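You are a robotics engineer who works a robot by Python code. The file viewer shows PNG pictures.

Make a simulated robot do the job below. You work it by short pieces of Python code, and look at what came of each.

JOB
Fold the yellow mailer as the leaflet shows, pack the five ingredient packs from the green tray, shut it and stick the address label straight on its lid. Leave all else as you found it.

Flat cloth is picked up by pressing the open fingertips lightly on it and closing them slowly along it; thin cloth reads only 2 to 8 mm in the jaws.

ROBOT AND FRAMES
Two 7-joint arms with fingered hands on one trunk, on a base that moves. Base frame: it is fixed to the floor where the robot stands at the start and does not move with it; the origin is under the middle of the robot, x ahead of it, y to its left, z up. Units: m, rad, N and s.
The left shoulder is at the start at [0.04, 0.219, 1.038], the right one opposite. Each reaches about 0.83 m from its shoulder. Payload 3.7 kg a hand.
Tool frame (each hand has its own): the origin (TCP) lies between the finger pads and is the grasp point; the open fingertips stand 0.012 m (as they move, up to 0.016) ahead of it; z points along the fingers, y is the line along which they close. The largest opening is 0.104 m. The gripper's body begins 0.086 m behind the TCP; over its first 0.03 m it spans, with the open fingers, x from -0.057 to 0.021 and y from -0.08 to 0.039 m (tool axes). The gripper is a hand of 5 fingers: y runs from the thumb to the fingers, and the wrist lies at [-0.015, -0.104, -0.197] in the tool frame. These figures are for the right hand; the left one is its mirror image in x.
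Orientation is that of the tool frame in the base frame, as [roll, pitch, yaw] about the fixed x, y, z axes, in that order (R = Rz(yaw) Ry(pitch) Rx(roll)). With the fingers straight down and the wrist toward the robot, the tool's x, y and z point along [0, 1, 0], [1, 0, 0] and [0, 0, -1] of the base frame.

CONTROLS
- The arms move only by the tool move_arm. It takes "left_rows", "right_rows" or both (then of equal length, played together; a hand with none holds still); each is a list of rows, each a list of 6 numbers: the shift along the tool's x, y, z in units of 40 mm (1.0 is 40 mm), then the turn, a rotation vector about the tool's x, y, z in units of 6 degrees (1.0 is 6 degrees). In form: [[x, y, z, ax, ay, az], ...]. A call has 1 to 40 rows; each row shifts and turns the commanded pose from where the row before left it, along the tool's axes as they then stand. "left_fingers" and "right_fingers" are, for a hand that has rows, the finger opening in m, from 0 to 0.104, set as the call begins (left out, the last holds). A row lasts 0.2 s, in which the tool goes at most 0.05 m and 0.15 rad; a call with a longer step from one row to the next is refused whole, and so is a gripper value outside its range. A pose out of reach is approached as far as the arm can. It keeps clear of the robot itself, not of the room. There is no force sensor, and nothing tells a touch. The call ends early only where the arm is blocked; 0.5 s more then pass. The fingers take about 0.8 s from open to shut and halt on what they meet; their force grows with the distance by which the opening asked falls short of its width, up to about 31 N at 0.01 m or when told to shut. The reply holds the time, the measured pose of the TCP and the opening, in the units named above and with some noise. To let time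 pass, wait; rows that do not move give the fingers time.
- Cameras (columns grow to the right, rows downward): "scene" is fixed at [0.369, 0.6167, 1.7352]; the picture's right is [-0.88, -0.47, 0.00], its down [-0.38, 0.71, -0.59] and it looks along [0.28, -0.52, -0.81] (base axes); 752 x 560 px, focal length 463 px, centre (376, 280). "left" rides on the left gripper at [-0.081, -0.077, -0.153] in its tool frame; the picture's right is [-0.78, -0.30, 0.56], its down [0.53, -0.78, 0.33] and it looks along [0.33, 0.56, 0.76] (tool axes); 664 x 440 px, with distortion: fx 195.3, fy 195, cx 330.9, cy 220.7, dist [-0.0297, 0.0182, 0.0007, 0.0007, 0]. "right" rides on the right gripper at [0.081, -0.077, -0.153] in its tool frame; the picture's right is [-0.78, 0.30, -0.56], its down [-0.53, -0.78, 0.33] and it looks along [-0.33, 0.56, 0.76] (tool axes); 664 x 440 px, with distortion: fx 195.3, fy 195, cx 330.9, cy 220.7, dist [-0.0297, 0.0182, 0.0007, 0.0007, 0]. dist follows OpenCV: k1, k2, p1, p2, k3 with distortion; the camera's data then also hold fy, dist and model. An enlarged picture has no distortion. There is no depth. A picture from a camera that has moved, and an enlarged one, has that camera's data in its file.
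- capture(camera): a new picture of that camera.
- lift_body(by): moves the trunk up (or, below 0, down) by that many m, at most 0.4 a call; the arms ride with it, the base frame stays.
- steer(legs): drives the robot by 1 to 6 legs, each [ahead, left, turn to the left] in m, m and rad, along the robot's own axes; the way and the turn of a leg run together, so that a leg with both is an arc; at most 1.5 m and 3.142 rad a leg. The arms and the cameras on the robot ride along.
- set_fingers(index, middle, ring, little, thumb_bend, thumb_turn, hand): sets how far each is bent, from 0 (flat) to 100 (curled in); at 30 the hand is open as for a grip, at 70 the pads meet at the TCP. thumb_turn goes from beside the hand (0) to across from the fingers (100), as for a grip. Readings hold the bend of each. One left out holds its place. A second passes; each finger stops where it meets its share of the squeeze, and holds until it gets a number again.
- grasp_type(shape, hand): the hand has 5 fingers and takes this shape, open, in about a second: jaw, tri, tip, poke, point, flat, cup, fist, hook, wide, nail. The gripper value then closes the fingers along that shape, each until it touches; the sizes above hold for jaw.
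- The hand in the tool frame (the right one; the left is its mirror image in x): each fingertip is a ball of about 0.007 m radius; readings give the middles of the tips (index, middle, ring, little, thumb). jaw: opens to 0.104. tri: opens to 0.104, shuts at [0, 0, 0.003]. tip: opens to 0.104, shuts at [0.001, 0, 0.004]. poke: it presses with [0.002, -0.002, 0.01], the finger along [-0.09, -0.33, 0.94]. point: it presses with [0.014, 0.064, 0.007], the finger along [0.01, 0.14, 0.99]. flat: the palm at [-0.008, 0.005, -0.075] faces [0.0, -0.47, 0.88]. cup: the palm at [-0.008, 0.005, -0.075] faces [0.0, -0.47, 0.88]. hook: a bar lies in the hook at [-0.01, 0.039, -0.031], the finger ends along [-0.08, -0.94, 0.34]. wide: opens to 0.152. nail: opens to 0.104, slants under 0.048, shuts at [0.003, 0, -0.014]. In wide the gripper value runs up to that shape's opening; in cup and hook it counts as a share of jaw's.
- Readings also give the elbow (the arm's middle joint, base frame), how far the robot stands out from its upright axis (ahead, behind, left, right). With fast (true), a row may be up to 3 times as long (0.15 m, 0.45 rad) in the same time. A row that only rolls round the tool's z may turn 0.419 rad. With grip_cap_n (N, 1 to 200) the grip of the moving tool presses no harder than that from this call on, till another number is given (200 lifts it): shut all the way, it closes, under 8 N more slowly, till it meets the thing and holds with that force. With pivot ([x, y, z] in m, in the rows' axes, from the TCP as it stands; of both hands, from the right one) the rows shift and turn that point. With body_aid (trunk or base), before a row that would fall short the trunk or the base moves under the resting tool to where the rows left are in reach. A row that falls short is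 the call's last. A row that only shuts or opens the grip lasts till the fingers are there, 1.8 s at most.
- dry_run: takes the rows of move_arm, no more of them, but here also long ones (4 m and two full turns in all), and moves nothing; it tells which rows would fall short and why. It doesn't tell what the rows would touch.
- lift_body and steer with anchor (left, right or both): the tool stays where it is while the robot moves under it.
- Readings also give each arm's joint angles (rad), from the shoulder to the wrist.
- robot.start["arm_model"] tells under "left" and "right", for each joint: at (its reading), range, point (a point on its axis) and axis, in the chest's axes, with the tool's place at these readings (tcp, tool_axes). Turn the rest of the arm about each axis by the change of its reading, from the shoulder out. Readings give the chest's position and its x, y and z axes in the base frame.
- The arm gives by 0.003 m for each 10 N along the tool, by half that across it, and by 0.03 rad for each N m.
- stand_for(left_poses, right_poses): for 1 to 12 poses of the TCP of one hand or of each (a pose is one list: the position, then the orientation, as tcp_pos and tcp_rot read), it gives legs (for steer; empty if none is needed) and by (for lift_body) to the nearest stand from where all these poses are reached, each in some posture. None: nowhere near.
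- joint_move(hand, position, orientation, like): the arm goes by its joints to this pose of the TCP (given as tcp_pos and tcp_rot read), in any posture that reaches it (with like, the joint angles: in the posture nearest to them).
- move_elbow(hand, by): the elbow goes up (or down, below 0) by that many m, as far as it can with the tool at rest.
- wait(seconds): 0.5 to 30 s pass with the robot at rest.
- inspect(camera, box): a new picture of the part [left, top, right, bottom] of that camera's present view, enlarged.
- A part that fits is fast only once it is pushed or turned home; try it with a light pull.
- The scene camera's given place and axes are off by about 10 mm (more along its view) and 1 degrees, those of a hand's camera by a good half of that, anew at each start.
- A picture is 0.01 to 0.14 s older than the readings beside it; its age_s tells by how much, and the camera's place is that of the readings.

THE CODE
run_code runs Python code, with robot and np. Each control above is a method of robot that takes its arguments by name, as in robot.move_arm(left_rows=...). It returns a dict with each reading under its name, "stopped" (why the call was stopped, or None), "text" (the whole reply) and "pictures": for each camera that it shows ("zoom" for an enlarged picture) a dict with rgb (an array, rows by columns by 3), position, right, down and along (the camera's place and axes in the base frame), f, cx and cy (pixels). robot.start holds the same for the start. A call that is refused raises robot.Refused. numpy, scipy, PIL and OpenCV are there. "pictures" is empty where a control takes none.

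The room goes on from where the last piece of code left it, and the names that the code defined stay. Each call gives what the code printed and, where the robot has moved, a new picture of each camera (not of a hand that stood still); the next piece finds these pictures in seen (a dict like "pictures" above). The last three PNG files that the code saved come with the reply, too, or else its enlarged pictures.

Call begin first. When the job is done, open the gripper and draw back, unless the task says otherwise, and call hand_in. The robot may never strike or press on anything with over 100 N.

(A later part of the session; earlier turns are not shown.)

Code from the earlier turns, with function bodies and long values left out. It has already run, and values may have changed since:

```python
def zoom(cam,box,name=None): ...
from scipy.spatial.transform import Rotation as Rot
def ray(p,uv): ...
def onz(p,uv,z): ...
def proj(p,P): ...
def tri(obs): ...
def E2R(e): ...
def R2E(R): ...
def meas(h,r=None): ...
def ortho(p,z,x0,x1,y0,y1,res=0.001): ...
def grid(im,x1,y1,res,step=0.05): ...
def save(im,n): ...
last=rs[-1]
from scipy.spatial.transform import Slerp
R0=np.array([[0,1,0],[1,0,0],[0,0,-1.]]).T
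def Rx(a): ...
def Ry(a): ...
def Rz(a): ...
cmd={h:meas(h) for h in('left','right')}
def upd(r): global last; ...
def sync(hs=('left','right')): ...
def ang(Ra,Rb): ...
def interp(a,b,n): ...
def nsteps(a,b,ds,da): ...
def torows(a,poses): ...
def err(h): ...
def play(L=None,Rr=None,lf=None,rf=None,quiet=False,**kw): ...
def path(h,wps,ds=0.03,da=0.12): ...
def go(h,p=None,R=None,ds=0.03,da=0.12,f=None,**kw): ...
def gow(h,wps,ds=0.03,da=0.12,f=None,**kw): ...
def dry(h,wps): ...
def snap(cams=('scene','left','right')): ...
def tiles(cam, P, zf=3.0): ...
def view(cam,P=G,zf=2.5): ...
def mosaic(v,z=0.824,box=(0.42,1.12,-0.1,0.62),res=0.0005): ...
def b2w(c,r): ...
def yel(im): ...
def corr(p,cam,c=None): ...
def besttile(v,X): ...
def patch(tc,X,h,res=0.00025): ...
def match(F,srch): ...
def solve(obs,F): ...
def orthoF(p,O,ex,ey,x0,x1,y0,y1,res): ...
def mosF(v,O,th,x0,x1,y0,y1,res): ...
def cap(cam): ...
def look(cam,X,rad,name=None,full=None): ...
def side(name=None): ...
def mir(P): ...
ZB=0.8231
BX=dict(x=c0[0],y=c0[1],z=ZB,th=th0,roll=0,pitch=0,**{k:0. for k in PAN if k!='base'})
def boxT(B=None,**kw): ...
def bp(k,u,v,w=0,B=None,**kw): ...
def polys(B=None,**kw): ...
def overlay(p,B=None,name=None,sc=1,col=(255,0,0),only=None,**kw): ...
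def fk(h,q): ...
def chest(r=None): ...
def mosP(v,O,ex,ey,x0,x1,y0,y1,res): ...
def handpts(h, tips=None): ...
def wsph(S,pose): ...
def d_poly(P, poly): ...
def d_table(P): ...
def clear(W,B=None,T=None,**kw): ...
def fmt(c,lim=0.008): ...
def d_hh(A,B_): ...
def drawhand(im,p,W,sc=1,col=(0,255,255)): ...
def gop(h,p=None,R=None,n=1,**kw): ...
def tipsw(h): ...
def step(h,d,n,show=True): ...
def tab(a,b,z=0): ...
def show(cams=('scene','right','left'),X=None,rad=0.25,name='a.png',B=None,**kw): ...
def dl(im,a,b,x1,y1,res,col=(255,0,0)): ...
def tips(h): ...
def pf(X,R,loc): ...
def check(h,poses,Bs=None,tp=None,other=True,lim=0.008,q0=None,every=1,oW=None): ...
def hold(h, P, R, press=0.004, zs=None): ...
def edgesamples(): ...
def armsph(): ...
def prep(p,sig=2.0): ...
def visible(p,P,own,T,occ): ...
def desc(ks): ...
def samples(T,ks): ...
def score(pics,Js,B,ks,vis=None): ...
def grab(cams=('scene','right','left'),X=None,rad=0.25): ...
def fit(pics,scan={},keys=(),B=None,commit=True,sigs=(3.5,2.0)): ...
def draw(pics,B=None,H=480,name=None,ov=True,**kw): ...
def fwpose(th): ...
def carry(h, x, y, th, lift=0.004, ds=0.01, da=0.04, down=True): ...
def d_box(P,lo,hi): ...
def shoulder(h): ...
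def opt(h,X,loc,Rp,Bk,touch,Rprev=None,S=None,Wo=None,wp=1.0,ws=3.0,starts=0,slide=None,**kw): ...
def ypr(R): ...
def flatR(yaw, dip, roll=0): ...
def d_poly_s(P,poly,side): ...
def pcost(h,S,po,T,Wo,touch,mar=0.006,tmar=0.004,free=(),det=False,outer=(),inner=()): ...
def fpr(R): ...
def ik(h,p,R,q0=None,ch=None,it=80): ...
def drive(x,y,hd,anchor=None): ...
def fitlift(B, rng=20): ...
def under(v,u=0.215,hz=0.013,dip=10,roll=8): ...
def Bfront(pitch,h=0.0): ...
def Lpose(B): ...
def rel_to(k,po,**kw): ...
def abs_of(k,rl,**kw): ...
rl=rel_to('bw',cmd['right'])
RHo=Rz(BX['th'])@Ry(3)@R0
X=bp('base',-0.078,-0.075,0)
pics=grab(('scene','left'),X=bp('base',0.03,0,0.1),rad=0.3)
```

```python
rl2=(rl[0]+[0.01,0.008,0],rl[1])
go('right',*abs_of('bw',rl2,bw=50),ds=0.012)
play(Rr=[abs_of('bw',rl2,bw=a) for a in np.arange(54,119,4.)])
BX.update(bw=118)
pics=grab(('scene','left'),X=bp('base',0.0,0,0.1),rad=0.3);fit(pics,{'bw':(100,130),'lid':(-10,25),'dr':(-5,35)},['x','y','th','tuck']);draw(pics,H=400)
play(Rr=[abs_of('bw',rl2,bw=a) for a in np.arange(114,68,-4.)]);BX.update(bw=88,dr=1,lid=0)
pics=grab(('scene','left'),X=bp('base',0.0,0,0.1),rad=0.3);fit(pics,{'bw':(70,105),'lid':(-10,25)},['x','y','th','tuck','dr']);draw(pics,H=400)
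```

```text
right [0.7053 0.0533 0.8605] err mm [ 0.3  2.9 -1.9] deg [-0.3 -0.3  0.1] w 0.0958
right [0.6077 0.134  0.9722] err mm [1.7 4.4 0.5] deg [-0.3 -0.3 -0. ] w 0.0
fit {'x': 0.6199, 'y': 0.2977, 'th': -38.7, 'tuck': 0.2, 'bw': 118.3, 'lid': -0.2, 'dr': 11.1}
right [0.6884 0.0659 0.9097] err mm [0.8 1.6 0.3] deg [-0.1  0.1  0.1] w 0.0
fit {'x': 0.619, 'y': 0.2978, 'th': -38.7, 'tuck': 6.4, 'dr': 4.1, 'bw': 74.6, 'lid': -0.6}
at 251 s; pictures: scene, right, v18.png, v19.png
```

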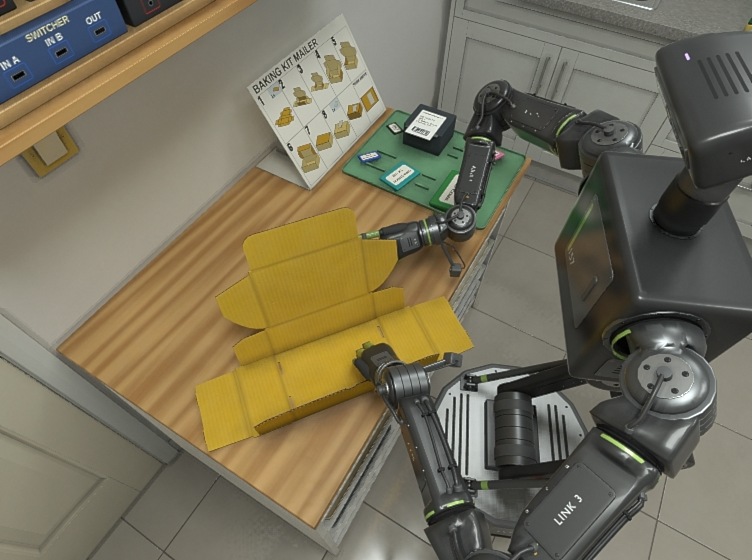

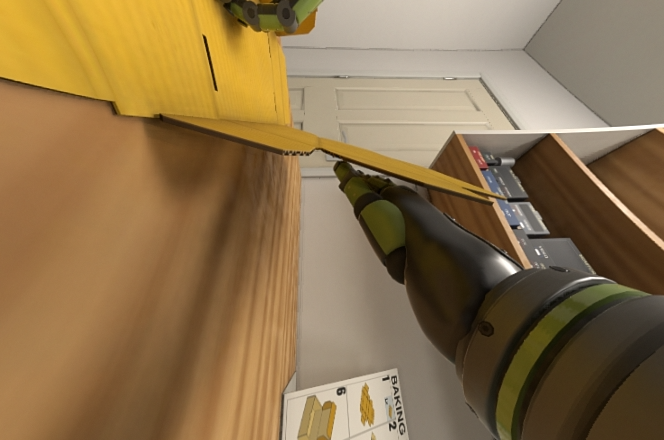

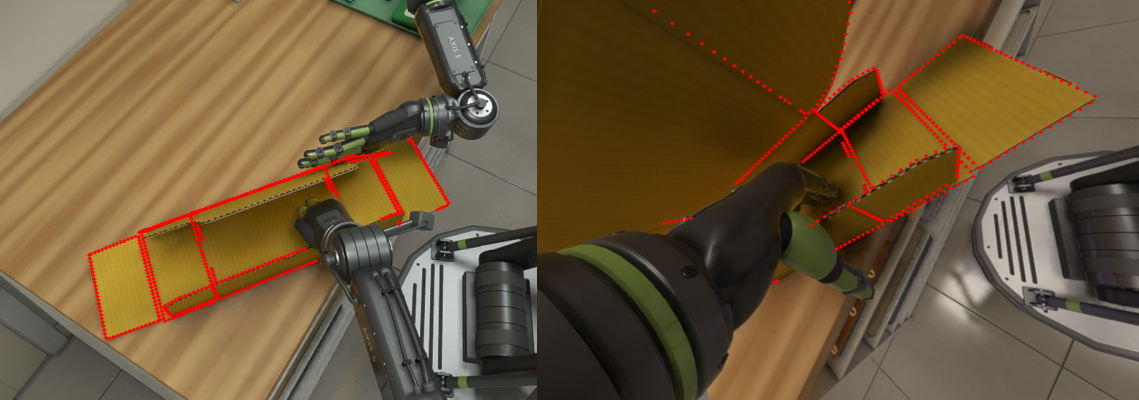

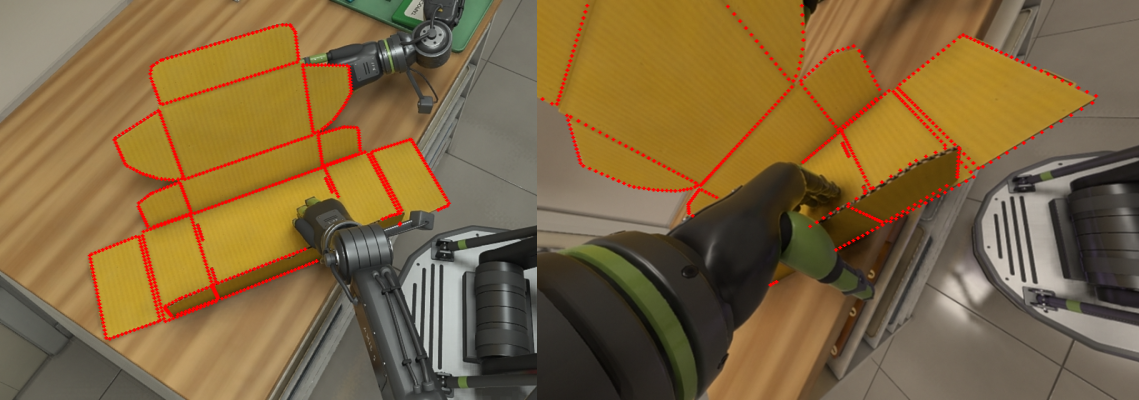

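```python
play(Rr=[abs_of('bw',rl2,bw=a) for a in np.arange(66,50,-4.)])
pics=grab(('scene',),X=bp('base',0.0,0,0.1),rad=0.3);fit(pics,{'bw':(50,90)},['lid','tuck','dr'])
upd(robot.wait(seconds=10))
pics=grab(('scene','right'),X=bp('base',0.03,0,0.1),rad=0.3);fit(pics,{'bw':(50,90)},['lid','tuck','dr','fw']);draw(pics,H=400)
```

```text
right [0.7027 0.055  0.8733] err mm [1.1 2.5 0.9] deg [-0.2 -0.5 -0. ] w 0.0
fit {'lid': -0.3, 'tuck': 4.5, 'dr': 2.8, 'bw': 74.9}
fit {'lid': 3.7, 'tuck': -1.6, 'dr': 0.2, 'fw': 84.7, 'bw': 73.1}
at 262 s; pictures: scene, right, v20.png
```

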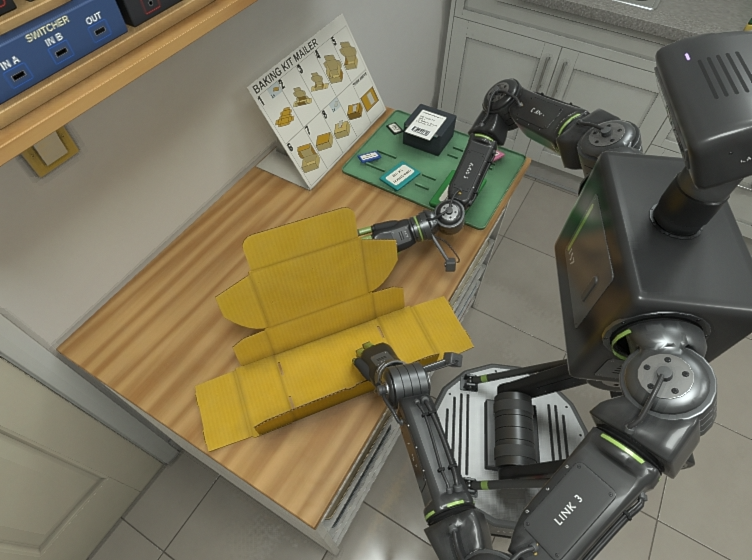

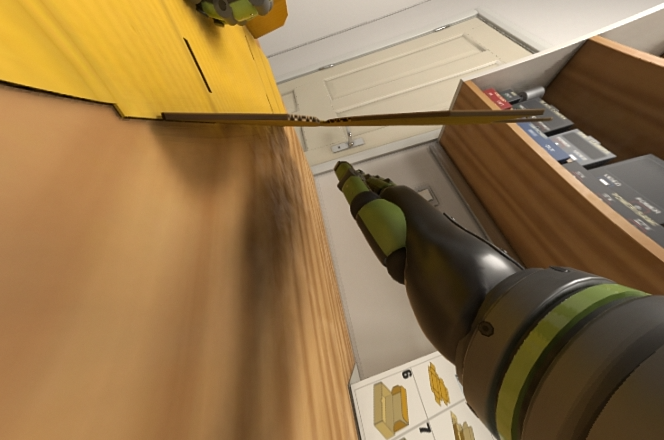

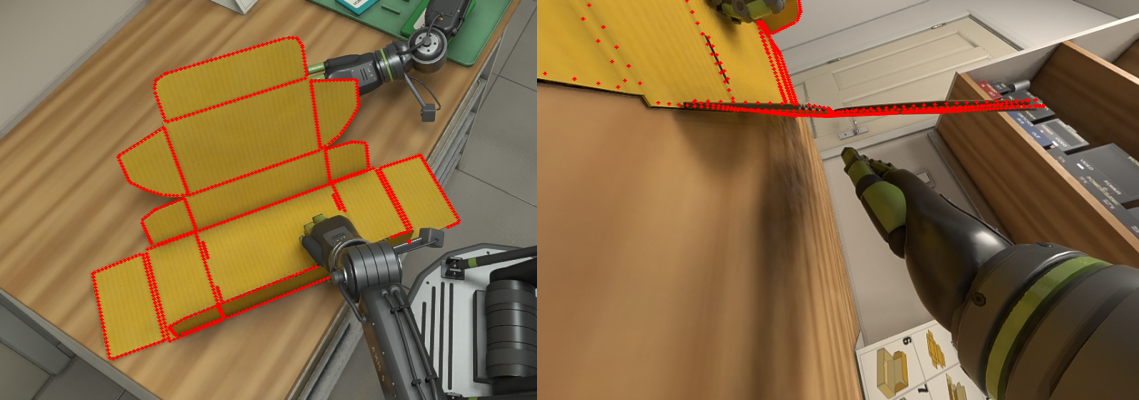

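```python
BX.update(bw=74.5,lid=0.5,tuck=0,dr=1,fw=86)
SL=handpts('left')
for du in(-0.078,-0.09,-0.1,-0.11):
  for pit in(3,-3,-8):
    R=Rz(BX['th'])@Ry(pit)@R0;X=bp('base',du,-0.075,0);t=tips('left')@R.T;X[2]=ZB+0.007-t[:3,2].min()
    print(du,pit,fmt(clear(wsph(SL,(X,R)),bw=136,lid=1),0.015))
```

```text
-0.078 3 base:0.0(1) fw:11.8(14) lid:1.2(20) tuck:-24.9(21) table:2.3(1)
-0.078 -3 base:0.0(1) fw:5.1(20) lid:9.8(20) tuck:-0.7(21) table:2.3(1)
-0.078 -8 base:0.0(0) fw:-2.5(20) table:2.3(0)
-0.09 3 base:0.0(1) fw:8.2(20) lid:9.4(20) tuck:-15.3(21) table:2.3(1)
-0.09 -3 base:0.0(1) fw:0.8(20) tuck:8.8(21) table:2.3(1)
-0.09 -8 base:0.0(0) fw:-6.1(20) table:2.3(0)
-0.1 3 base:0.0(1) fw:3.4(20) tuck:-6.2(21) table:2.3(1)
-0.1 -3 base:0.0(1) fw:-3.6(13) table:2.3(1)
-0.1 -8 base:0.0(0) fw:-10.5(13) table:2.3(0)
-0.11 3 base:0.0(1) fw:-4.2(13) tuck:3.2(21) table:2.3(1)
-0.11 -3 base:0.0(1) fw:-8.9(13) table:2.3(1)
-0.11 -8 base:0.0(0) fw:-10.1(12) table:2.3(0)
at 262 s; pictures: none, as the robot has not moved
```

```python
go('left',cmd['left'][0]+[0,0,0.014],ds=0.01);sync('left')
hold('left',bp('base',-0.083,-0.075,0),Rz(BX['th'])@Ry(-3.5)@R0,press=0.005)
tm=tips('right')[1]
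def bwpose(a):
    dip=np.interp(a,[70,110],[7,-3]);Rl=flatR(90,dip,0);w=np.interp(a,[70,110],[-0.02,-0.009])
    return abs_of('bw',pf([0.225,-0.06,w],Rl,tm),bw=a)
angs=np.arange(62,136,4.)
check('right',[bwpose(a) for a in angs],[dict(bw=max(a,74.5)) for a in angs],lim=0.025,every=3);print(dry('right',[bwpose(a) for a in angs])[:100])
```

```text
left [0.5166 0.2811 0.8471] err mm [-0.5  1.9  1.1] deg [ 0.1 -0.1 -0.6] w 0.1017
left hold err [-0.8 -1.1 -0.2] [-0.2 -0.1  0. ] tips z [829.9 830.3 834.2 851.3 824.7]
0 {'bw': 74.5} [0.716 0.051 0.897] ik 0.0 m 0.41 table:15.0(22) 
3 {'bw': 74.5} [0.702 0.063 0.928] ik 0.0 m 0.35 bw:24.3(4) lid:6.2(11) dr:5.1(20) table:22.3(22) 
6 {'bw': 86.0} [0.686 0.082 0.953] ik 0.0 m 0.31 bw:23.3(4) ebr:24.9(4) lid:4.0(11) dr:4.6(11) 
9 {'bw': 98.0} [0.666 0.104 0.974] ik 0.0 m 0.28 bw:23.0(4) ebr:24.6(4) lid:3.1(11) dr:3.7(11) 
12 {'bw': 110.0} [0.643 0.129 0.987] ik 0.0 m 0.26 bw:22.5(4) ebr:24.3(4) lid:0.6(1) dr:2.9(11) 
15 {'bw': 122.0} [0.615 0.151 0.993] ik 0.0 m 0.27 bw:22.5(4) ebr:24.3(4) lid:0.6(1) dr:2.9(11) 
18 {'bw': 134.0} [0.587 0.173 0.992] ik 0.0 m 0.31 bw:22.5(4) ebr:24.3(4) lid:0.6(1) dr:2.9(11) ('hh', (np.float64(25.0), 11, 11))
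every row is in reach
right fingertips at the last pose, as now bent (base frame): [[0.574, 0.247, 0
at 266 s; pictures: scene, left
```

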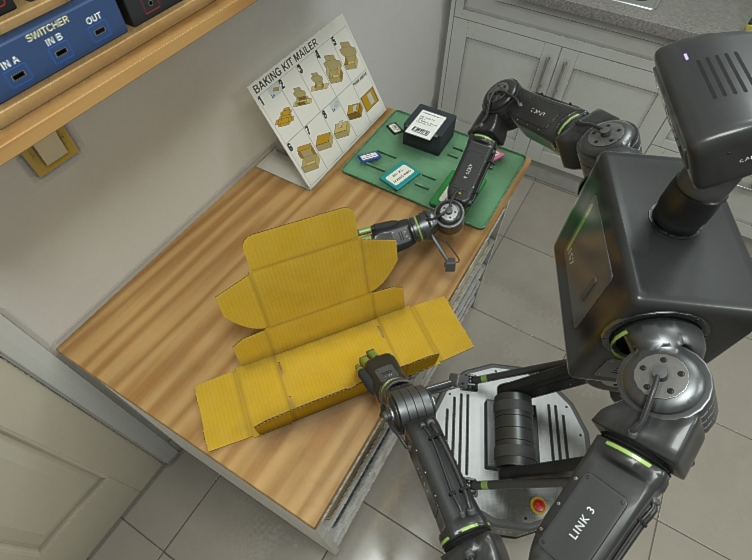

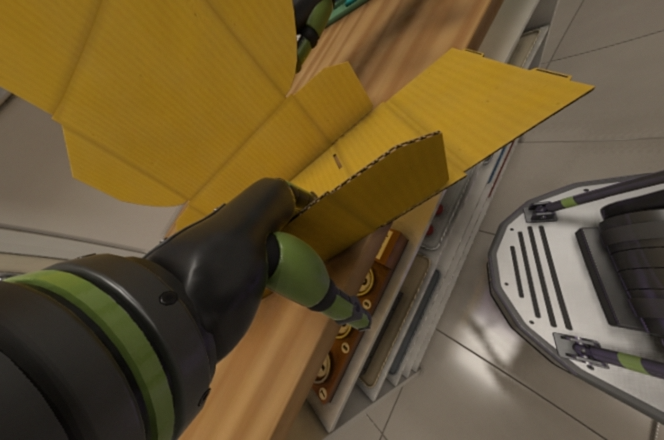

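```python
go('left',cmd['left'][0]+[0,0,-0.005],ds=0.005)
go('right',*bwpose(66),ds=0.015)
play(Rr=[bwpose(a) for a in np.arange(69,134,4.)])
BX.update(bw=133)
pics=grab(('scene','left'),X=bp('base',0.0,0,0.1),rad=0.3);fit(pics,{'bw':(120,140)},['x','y','th','tuck','lid','dr']);draw(pics,H=400)
play(Rr=[bwpose(a) for a in np.arange(129,68,-4.)]);BX.update(bw=88,dr=1,lid=0)
pics=grab(('scene','right'),X=bp('base',0.0,0,0.1),rad=0.3);fit(pics,{'bw':(70,105)},['x','y','th','tuck','dr','lid']);draw(pics,H=400)
```

```text
left [0.5071 0.2909 0.8291] err mm [-0.3 -0.3  3.6] deg [-0.5 -0.7 -0. ] w 0.1002
right [0.7107 0.0576 0.9078] err mm [-0.6  3.4 -0.2] deg [-0.2 -0.1  0.2] w 0.0
right [0.5914 0.1768 0.9919] err mm [ 1.7  5.8 -0.7] deg [-0.3 -0.5  0. ] w 0.0
fit {'x': 0.6194, 'y': 0.2979, 'th': -38.9, 'tuck': 1.3, 'lid': 3.5, 'dr': 4.4, 'bw': 132.1}
right [0.7073 0.0604 0.9153] err mm [-0.2  3.5 -0.3] deg [-0.1 -0.3  0.2] w 0.0
fit {'x': 0.6185, 'y': 0.2981, 'th': -38.5, 'tuck': 2.7, 'dr': 2.0, 'lid': 1.2, 'bw': 88.9}
at 277 s; pictures: scene, right, v21.png, v22.png
```

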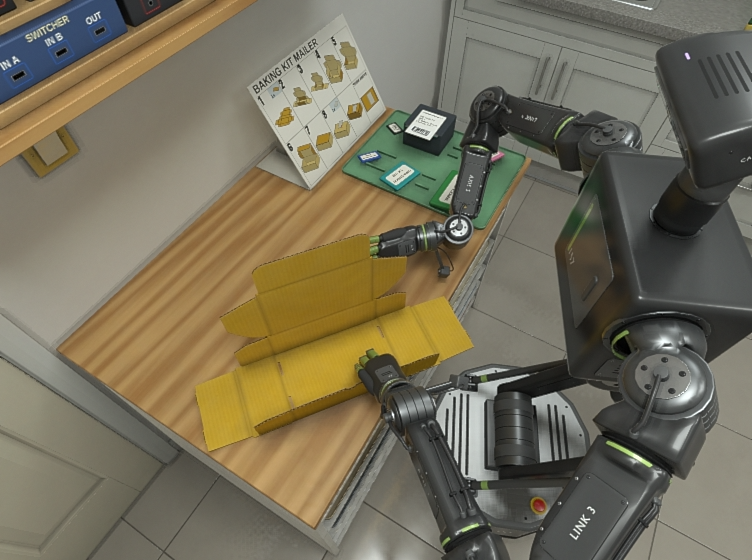

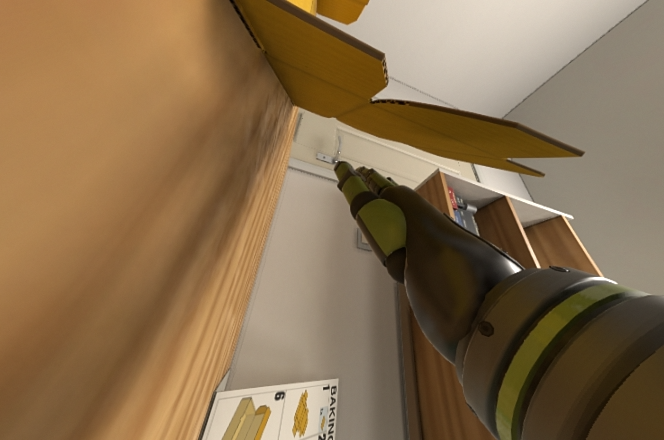

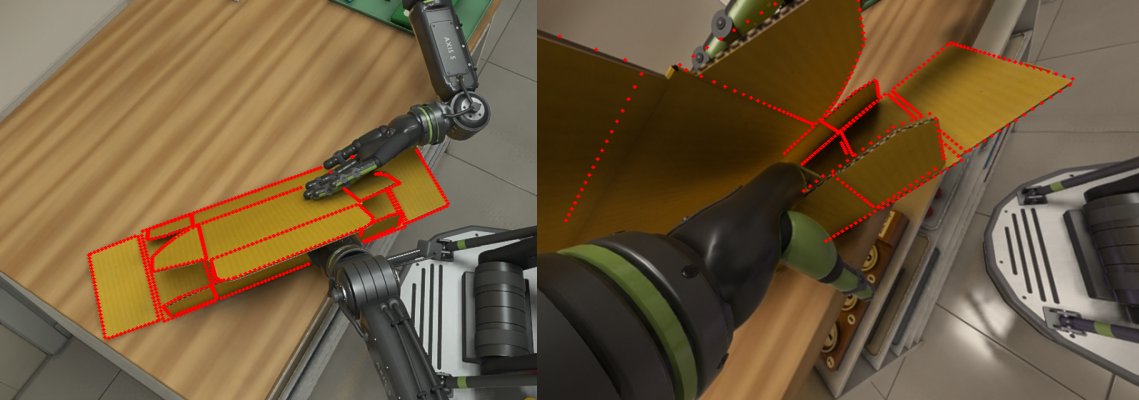

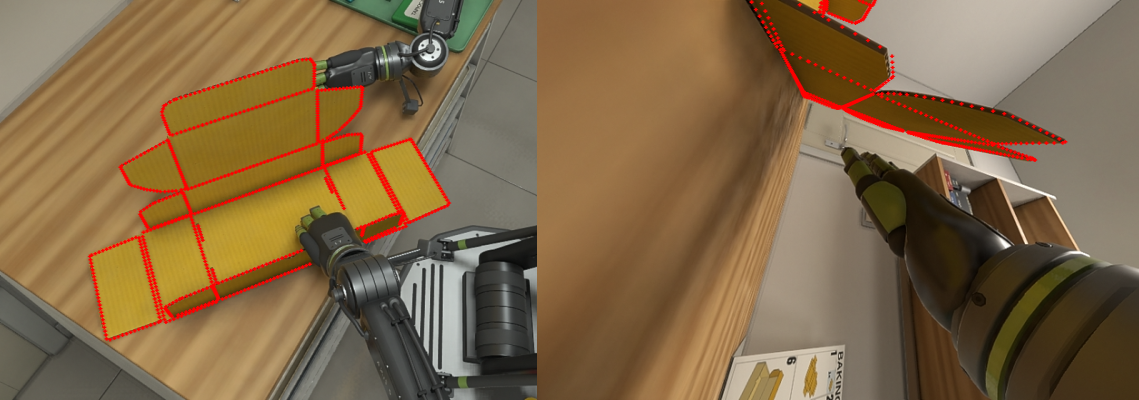

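```python
ev=lambda: Rz(BX['th'])[:,1]
eu=lambda: Rz(BX['th'])[:,0]
go('right',cmd['right'][0]-ev()*0.12+[0,0,0.04])
Rm=flatR(BX['th']+100,25,0)
X=bp('base',0.14,-0.25,0.10)
print(dry('right',[pf(X,Rm,tm)])[:100]);check('right',path('right',[pf(X,Rm,tm)]),lim=0.02,every=3)
go('right',*pf(X,Rm,tm))
upd(robot.grasp_type(shape='point',hand='right'));print(tips('right'))
go('left',cmd['left'][0]+[0,0,0.025],ds=0.01);sync('left')
go('left',bp('base',-0.078,0.02,0.03),Rz(BX['th'])@Ry(3)@R0,ds=0.015)
hold('left',bp('base',-0.078,0.02,0),Rz(BX['th'])@Ry(3)@R0,press=0.005)
pics=grab(X=bp('base',0.0,0,0.08),rad=0.3);fit(pics,{},['x','y','th','bw','fw','lid','ebr','efr']);draw(pics,H=400)
```

```text
right [ 0.6345 -0.0339  0.9561] err mm [1.7 3.1 0.5] deg [-0.  -0.3  0.3] w 0.0
right hand would fall short: row 1 (row 1: joint 4 at its end (1 is at the shoulder); short by 0.137
0 {} [ 0.622 -0.039  0.948] ik 3.1 m 0.00  
3 {} [ 0.591 -0.046  0.924] ik 34.2 m 0.00  
6 {} [ 0.56  -0.053  0.9  ] ik 34.3 m 0.00  
9 {} [ 0.529 -0.06   0.877] ik 0.0 m 0.00  
10 {} [ 0.518 -0.062  0.869] ik 0.0 m 0.04  
right [ 0.6281 -0.0356  0.9499] err mm [110.   26.3  81.1] deg [-23.2 -62.4   2. ] w 0.0
[[ 0.0144  0.0654 -0.0008]
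 [-0.0107 -0.0075 -0.0525]
 [-0.0254 -0.0107 -0.0564]
 [-0.0362 -0.0104 -0.0605]
 [ 0.0178  0.0344 -0.0281]]
left [0.5055 0.2915 0.85  ] err mm [-1.9  0.3 -0.5] deg [-0.2  0.1  0. ] w 0.1011
left [0.5702 0.3601 0.8527] err mm [ 0.2 -2.3 -0.4] deg [ 0.2  0.  -0.2] w 0.1011
left hold err [0.  0.1 5. ] [-0.2 -0.8  0.3] tips z [830.8 831.7 835.1 853.5 837.3]
fit {'x': 0.6186, 'y': 0.2974, 'th': -38.4, 'bw': 89.3, 'fw': 85.0, 'lid': 0.5, 'ebr': -0.5, 'efr': 0.8}
at 285 s; pictures: scene, right, left, v23.png
```

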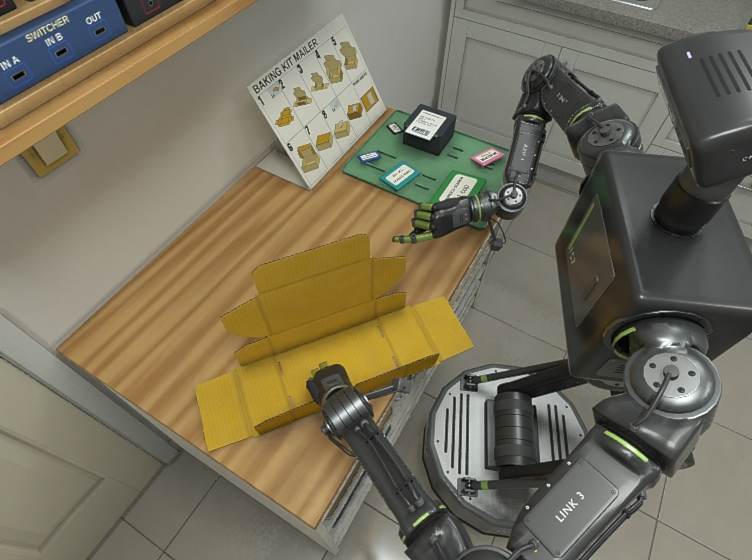

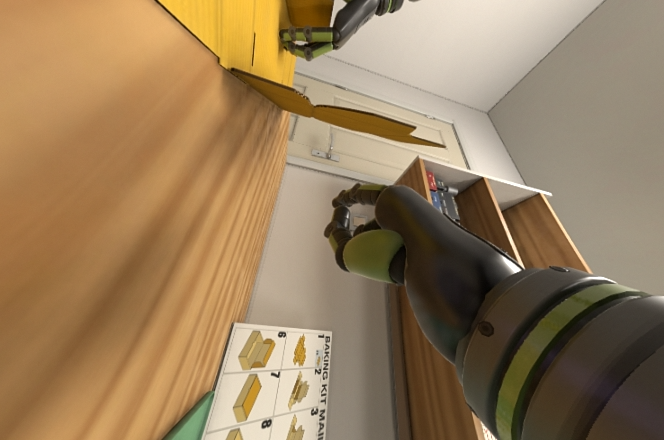

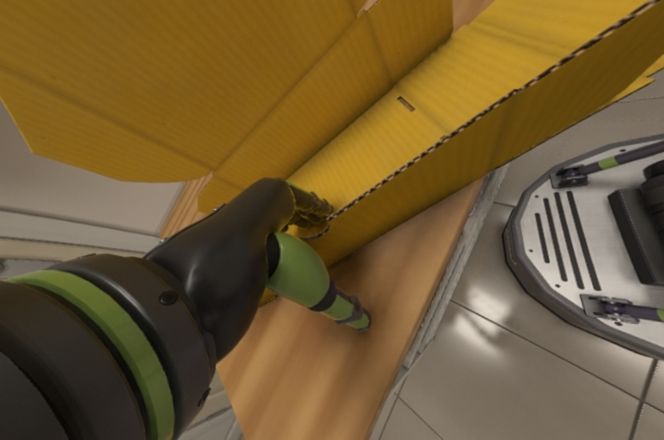

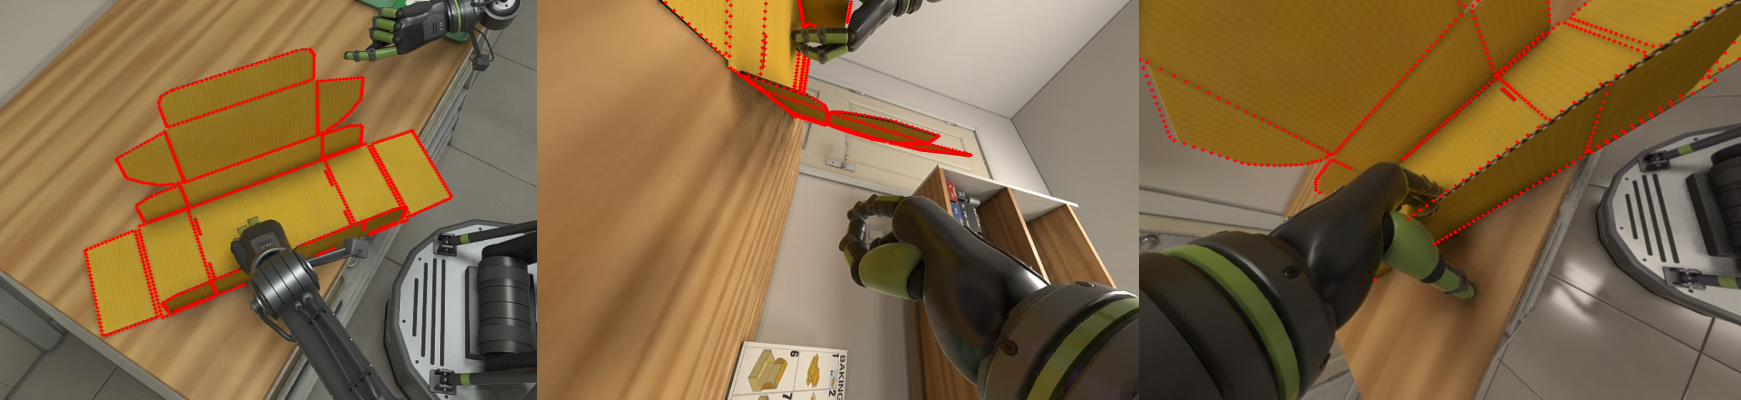

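```python
class Short(Exception): pass
def play(L=None,Rr=None,lf=None,rf=None,quiet=False,nodry=False,**kw):
    P={'left':L,'right':Rr};n=max(len(v) for v in P.values() if v)
    for h in P:
        if P[h]: P[h]=list(P[h])+[P[h][-1]]*(n-len(P[h]))
    for i in range(0,n,40):
        a=dict(kw);rows={h+'_rows':torows(cmd[h],P[h][i:i+40]) for h in P if P[h]};a.update(rows)
        far=max(np.linalg.norm(P[h][i:i+40][-1][0]-cmd[h][0])+0.2*ang(P[h][i:i+40][-1][1],cmd[h][1]) for h in P if P[h])
        if not nodry and (far>0.012 or n>3):
            t=robot.dry_run(**rows)['text']
            if 'short' in t.split('\n')[0] or 'would fall' in t: raise Short(t[:500])
        for h,f in(('left',lf),('right',rf)):
            if P[h] and f is not None and i==0: a[h+'_fingers']=f
        r=upd(robot.move_arm(**a))
        for h in P:
            if P[h]: cmd[h]=P[h][i:i+40][-1]
        bad=[h for h in P if P[h] and(np.linalg.norm(err(h)[0])>0.02 or np.linalg.norm(err(h)[1])>6)]
        if r.get('stopped') or bad:
            for h in P:
                if P[h]: print(h,'err',*err(h))
            sync([h for h in P if P[h]]); raise Short('stopped or off: '+r['text'][:300])
    if not quiet:
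        for h in P:
            if P[h]: e=err(h);print(h,meas(h)[0],'err mm',(e[0]*1000).round(1),'deg',e[1].round(1),'w',last[h+'_grip_width'])
    return True
sync('right')
go('left',cmd['left'][0]+[0,0,0.015],ds=0.01)
drive(0.10,0.08,10,'both')
sync()
Rm=flatR(BX['th']+100,25,0);X=bp('base',0.14,-0.25,0.10);ti=tips('right')[0]
check('right',path('right',[pf(X,Rm,ti)]),lim=0.02,every=3)
go('right',*pf(X,Rm,ti))
```

```text
left [0.5701 0.3645 0.8459] err mm [ 0.1  2.1 -1.1] deg [-0.1 -0.1  0.3] w 0.1019
robot [0.1006, 0.0778, 0.18]
left (array([-0.0004,  0.0048, -0.001 ]), array([0.1242, 0.065 , 0.5469]))
right (array([0.0015, 0.0019, 0.    ]), array([ 0.1025,  0.4222, -0.0209]))
0 {} [ 0.623 -0.035  0.945] ik 0.0 m 0.31  
3 {} [ 0.601 -0.038  0.931] ik 0.0 m 0.29  
6 {} [ 0.579 -0.041  0.917] ik 0.0 m 0.33  
9 {} [ 0.557 -0.044  0.903] ik 0.0 m 0.44  
right [ 0.5561 -0.0434  0.9034] err mm [-1.2  0.6  0.9] deg [ 0.1 -0.1 -0.4] w 0.0963
at 293 s; pictures: scene, right, left
```

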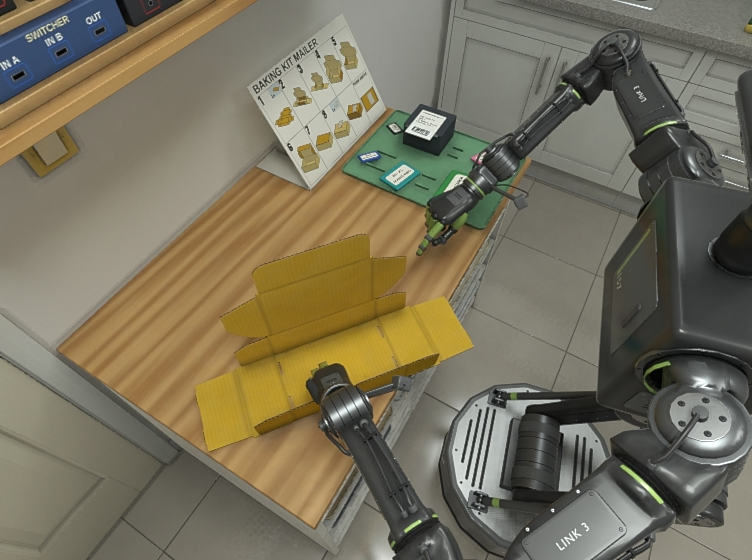

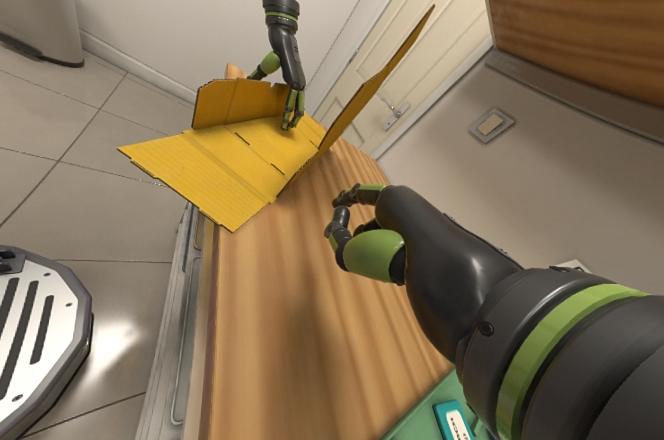

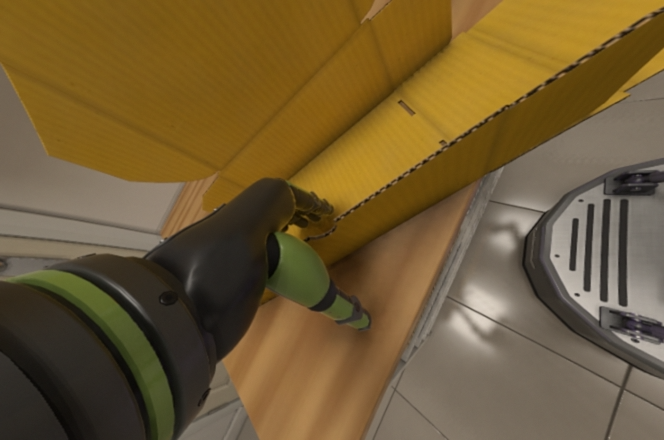

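```python
hold('left',bp('base',-0.078,0.02,0),Rz(BX['th'])@Ry(3)@R0,press=0.005)
def plan(h,key,angs,uv,Rp,loc,touch,outer=(),Bx=None,w=-0.009,rest=None,starts=0,verbose=True,slide=None,ws=3.0,**kw):
    S=handpts(h);o='left' if h=='right' else 'right';Wo=wsph(handpts(o),meas(o));out=[];Rprev=None;q=None
    for i,a in enumerate(angs):
        Bq={**BX,**(Bx or {}),key:a};u,v=uv(a) if callable(uv) else uv
        X=bp(key,u,v,w,B=Bq);Rr_=Rp(a) if callable(Rp) else Rp
        if rest is not None and a<rest: Bq[key]=rest
        sl=None if slide is None else [boxT(Bq)[key][0]@np.array(s) for s in slide]
        po,c_=opt(h,X,loc,Rr_,Bq,touch,Rprev=Rprev,S=S,Wo=Wo,outer=outer,starts=starts if i==0 else 0,slide=sl,ws=ws,**kw);Rprev=po[1]
        q,n,m,el=ik(h,*po,q)
        if verbose: print(a,fpr(Rz(-BX['th'])@po[1]),c_,fmt(clear(wsph(S,po),Bq),0.005),'ik %.1f m %.2f'%(n*1000,m))
        out.append(Rprev)
    sl_=Slerp(list(angs),Rot.from_matrix(out))
    def f(a,dw=0):
        u,v=uv(a) if callable(uv) else uv
        return pf(bp(key,u,v,w+dw,B={**BX,**(Bx or {}),key:a}),sl_(np.clip(a,angs[0],angs[-1])).as_matrix(),loc)
    return f
ti=tips('right')[0]
fE=plan('right','ebr',[-15,0,20,40,60,80,100,120,140],(0.0765+0.042,-0.172),lambda a:flatR(BX['th']+np.interp(a,[0,90,140],[100,70,60]),20,0),ti,(['ebr'],[0,10]),outer=['ebr'],rest=0)
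```

```text
left hold err [ 1.7 -1.3  3.5] [-0.6 -0.7  0.5] tips z [829.5 829.1 833.6 851.8 835.7]
-15 [100.  20.  -0.] {}  ik 0.0 m 0.62
0 [100.  20.  -0.] {} ebr:0.0(0) ik 0.0 m 0.58
20 [98. 20. -0.] {} ebr:-0.0(0) ik 0.0 m 0.51
40 [95. 20. -0.] {} ebr:-0.0(0) ik 0.0 m 0.46
60 [92. 20. -0.] {} ebr:-0.0(0) ik 0.0 m 0.42
80 [87. 20. -0.] {} ebr:-0.0(0) ik 0.0 m 0.42
100 [82. 20. -0.] {} ebr:0.0(0) ik 0.0 m 0.44
120 [78. 20. -0.] {} ebr:0.0(0) ik 0.0 m 0.48
140 [73. 20. -0.] {} ebr:0.0(0) ik 0.0 m 0.54
at 295 s; pictures: scene, left
```

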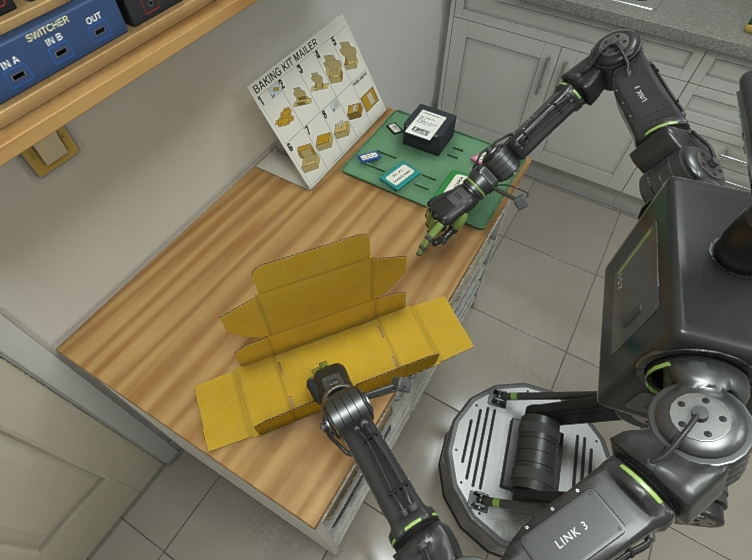

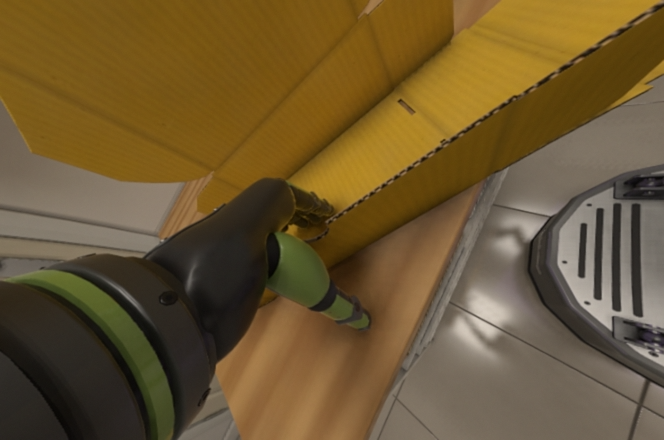

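```python
fE=plan('right','ebr',[-15,0,30,60,90,120,140],(0.0765+0.03,-0.174),lambda a:flatR(BX['th']+np.interp(a,[0,90,140],[100,70,60]),27,0),ti,(['ebr'],[0,10]),outer=['ebr'],rest=0)
p0=fE(-15);gow('right',[(p0[0]+[0,0,0.03]-ev()*0.02,p0[1])]);gop('right',*p0,ds=0.015)
def sweep(h,f,a0,a1,step=5,**kw):
    n=max(1,int(np.ceil(abs(a1-a0)/step)));ps=[f(a) for a in np.linspace(a0,a1,n+1)[1:]]
    return play(L=ps,**kw) if h=='left' else play(Rr=ps,**kw)
sweep('right',fE,-15,116)
BX['ebr']=116
Xc=bp('base',0.03,-0.1,0.05)
pics=grab(X=Xc,rad=0.17);fit(pics,{'ebr':(95,130),'bw':(84,98)},['lid']);draw(pics,H=400)
sweep('right',fE,116,55,step=7)
pics=grab(X=Xc,rad=0.17);fit(pics,{'ebr':(55,110),'bw':(84,98)},['lid']);draw(pics,H=400)
```

```text
-15 [100.  27.  -0.] {}  ik 0.0 m 0.62
0 [100.  27.  -0.] {} ebr:-0.0(0) ik 0.0 m 0.57
30 [97. 27. -0.] {} ebr:0.0(0) ik 0.0 m 0.48
60 [93. 27. -0.] {} ebr:-0.0(0) ik 0.0 m 0.43
90 [87. 27. -0.] {} ebr:-0.0(0) ik 0.0 m 0.45
120 [81. 27. -0.] {} ebr:0.0(0) ik 0.0 m 0.51
140 [78. 23.  1.] {} ebr:-0.0(0) ik 0.0 m 0.57
right [0.5621 0.0268 0.8649] err mm [-1.  -0.6  0.6] deg [-0.   0.2 -0.2] w 0.0963
right [0.5761 0.0448 0.8336] err mm [ 0.6  1.8 -0.7] deg [-0.3 -0.1 -0.2] w 0.0963
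right [0.54   0.156  0.8344] err mm [ 0.1  3.7 -0.8] deg [-0.2 -0.1 -0.1] w 0.0963
fit {'lid': 0.5, 'ebr': 118.9, 'bw': 88.6}
right [0.5283 0.0962 0.8333] err mm [ 1.1  2.  -2.3] deg [-0.2 -0.5  0. ] w 0.0963
fit {'lid': 0.4, 'ebr': 78.6, 'bw': 85.6}
at 306 s; pictures: scene, right, v24.png, v25.png
```

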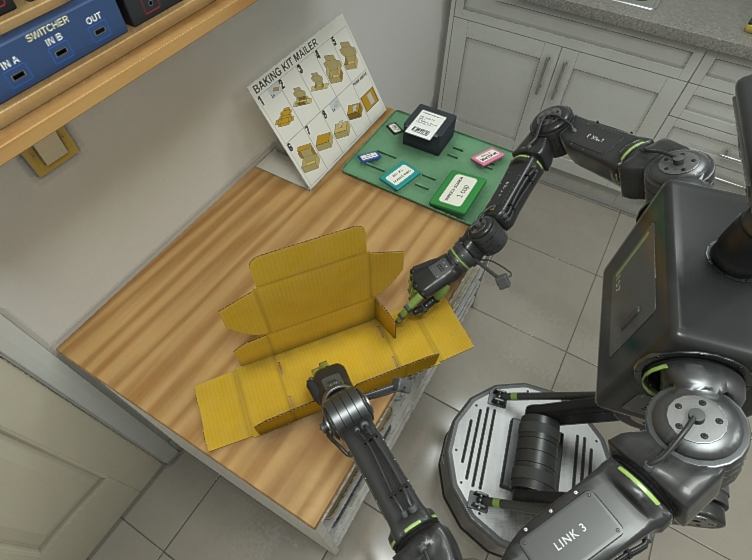

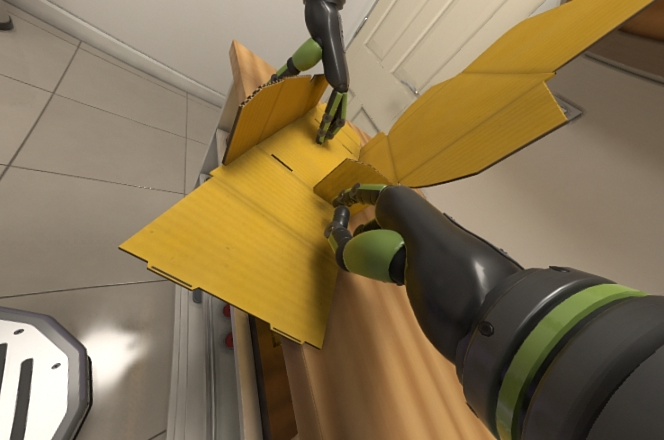

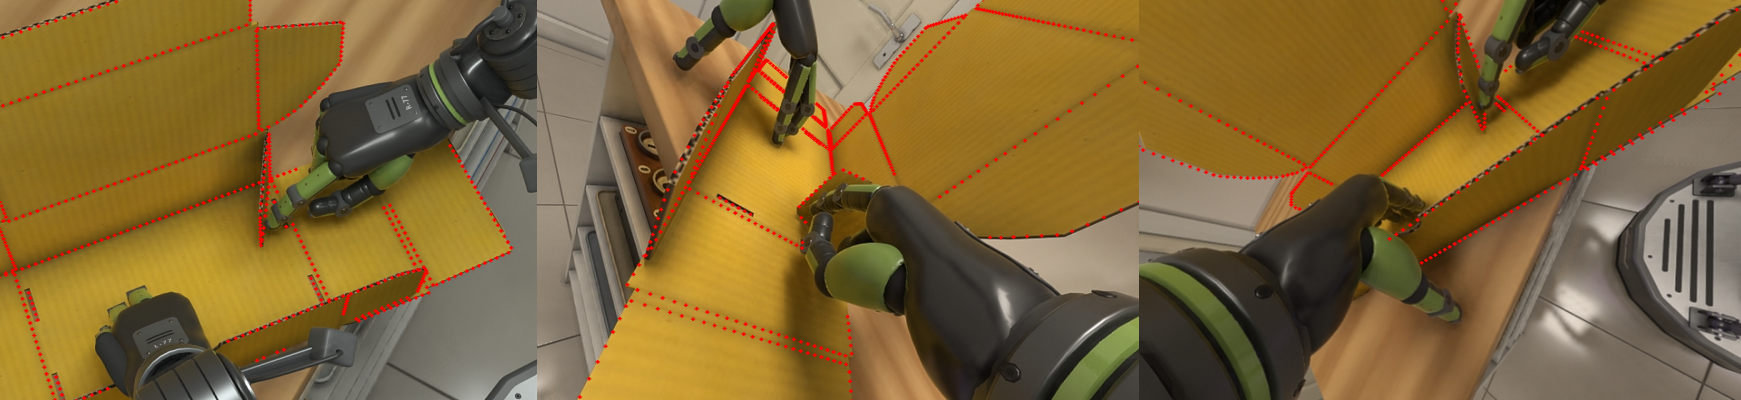

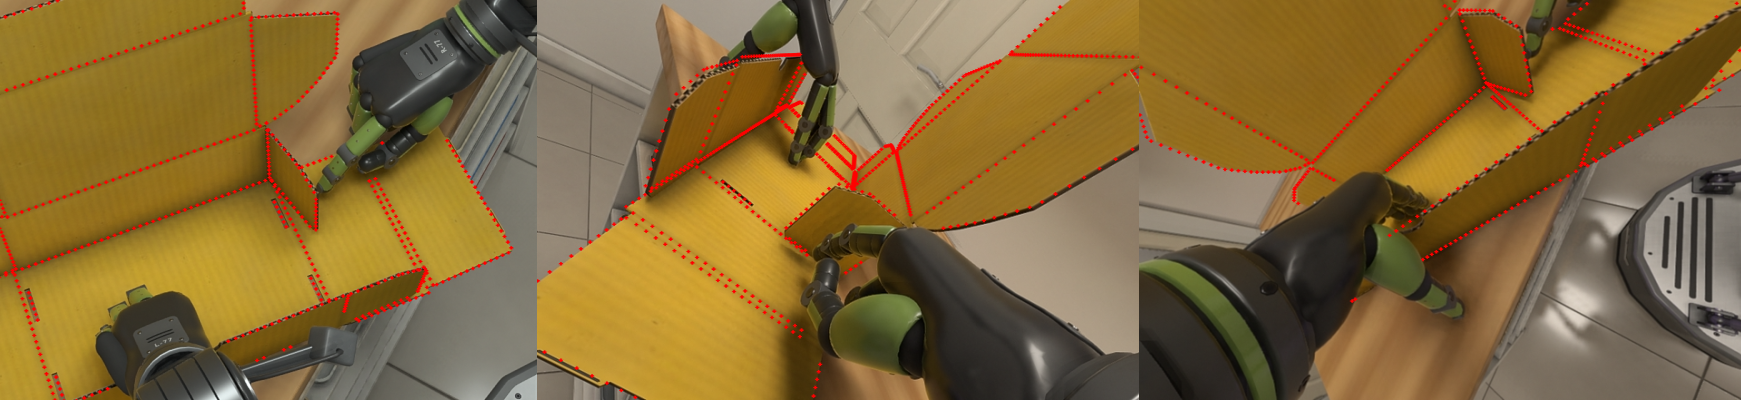

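```python
sweep('right',fE,55,128)
upd(robot.wait(seconds=0.5))
sweep('right',fE,128,62,step=7)
pics=grab(X=Xc,rad=0.17);fit(pics,{'ebr':(70,110),'bw':(80,98)},['lid']);draw(pics,H=400)
```

```text
right [0.5507 0.1615 0.8353] err mm [ 0.2  3.1 -1.2] deg [-0.4 -0.   0.1] w 0.0001
right [0.5267 0.1029 0.836 ] err mm [-0.4  2.4 -2. ] deg [-0.2 -0.2 -0.2] w 0.0001
fit {'lid': 0.3, 'ebr': 90.8, 'bw': 83.2}
at 312 s; pictures: scene, right, v26.png
```

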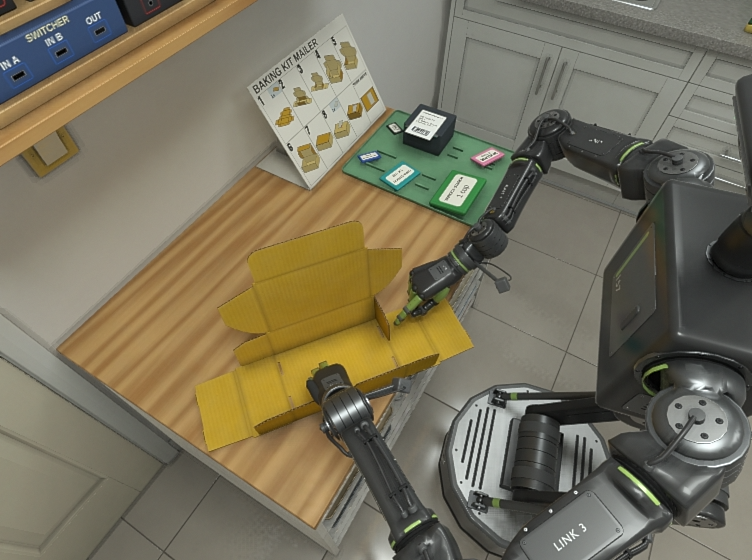

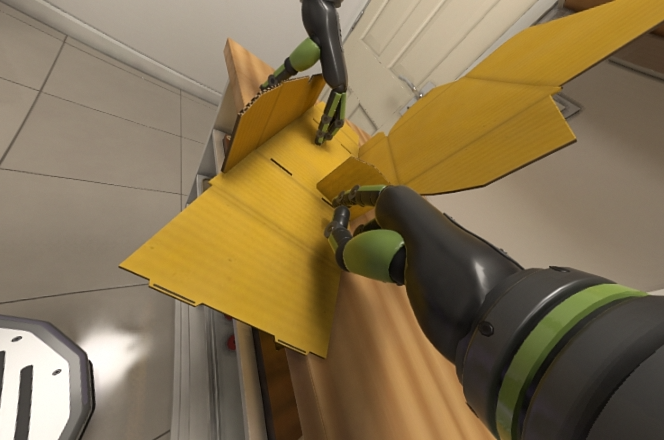

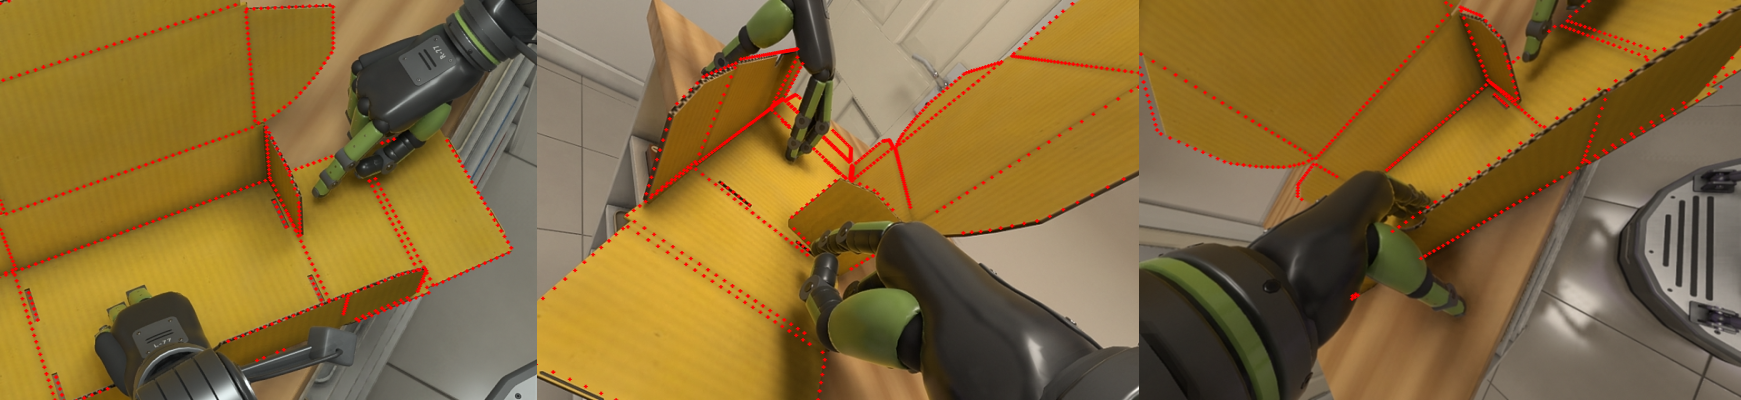

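```python
p,R=cmd['right'];gow('right',[(p-ev()*0.04+[0,0,0.04],R),([0.54,-0.13,0.97],flatR(45,30))])
go('left',cmd['left'][0]+[0,0,0.02],ds=0.01);sync('left');go('left',cmd['left'][0]+[0,0,0.08])
upd(robot.grasp_type(shape='tri',hand='left'))
Pg=bp('fw',-0.0765-0.052,0.0,-0.001);RP=Rz(BX['th'])@R0
go('left',Pg+[0,0,0.05],RP,f=0.04);print(tips('left'))
gop('left',Pg,RP,ds=0.015)
go('left',f=0.0,grip_cap_n=25);print(tips('left'))
pics=grab(X=bp('base',0.0,0,0.08),rad=0.3);fit(pics,{},['x','y','th','bw','fw']);draw(pics,H=400)
```

```text
right [ 0.5403 -0.1259  0.9717] err mm [0.3 4.1 1.7] deg [-0.3 -0.4  0.1] w 0.0001
left [0.5713 0.3643 0.8529] err mm [1.3 2.8 0.9] deg [-0.3  0.   0.4] w 0.1011
left [0.5698 0.361  0.931 ] err mm [-1.5 -3.3 -1.9] deg [-0.   0.1 -0.1] w 0.1011
left [0.5543 0.345  0.9212] err mm [-0.1 -3.4 -3.6] deg [ 0.1 -0.2  0. ] w 0.0517
[[-0.0081  0.0308  0.0042]
 [ 0.009   0.0343  0.0035]
 [ 0.0255 -0.0069 -0.0546]
 [ 0.0351 -0.0078 -0.0621]
 [ 0.0007 -0.0311  0.0027]]
left [0.5543 0.3477 0.8755] err mm [-0.1 -0.7  0.7] deg [ 0.1 -0.3  0.1] w 0.0401
left [0.5542 0.3474 0.8755] err mm [-0.2 -1.   0.7] deg [ 0.1 -0.3  0.1] w 0.0001
[[-0.0087  0.003   0.004 ]
 [ 0.0073  0.0033  0.0027]
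 [ 0.0251 -0.007  -0.0568]
 [ 0.0356 -0.0086 -0.0631]
 [-0.0003 -0.0105  0.0027]]
fit {'x': 0.6177, 'y': 0.2983, 'th': -38.5, 'bw': 82.8, 'fw': 83.6}
at 322 s; pictures: scene, right, left, v27.png
```

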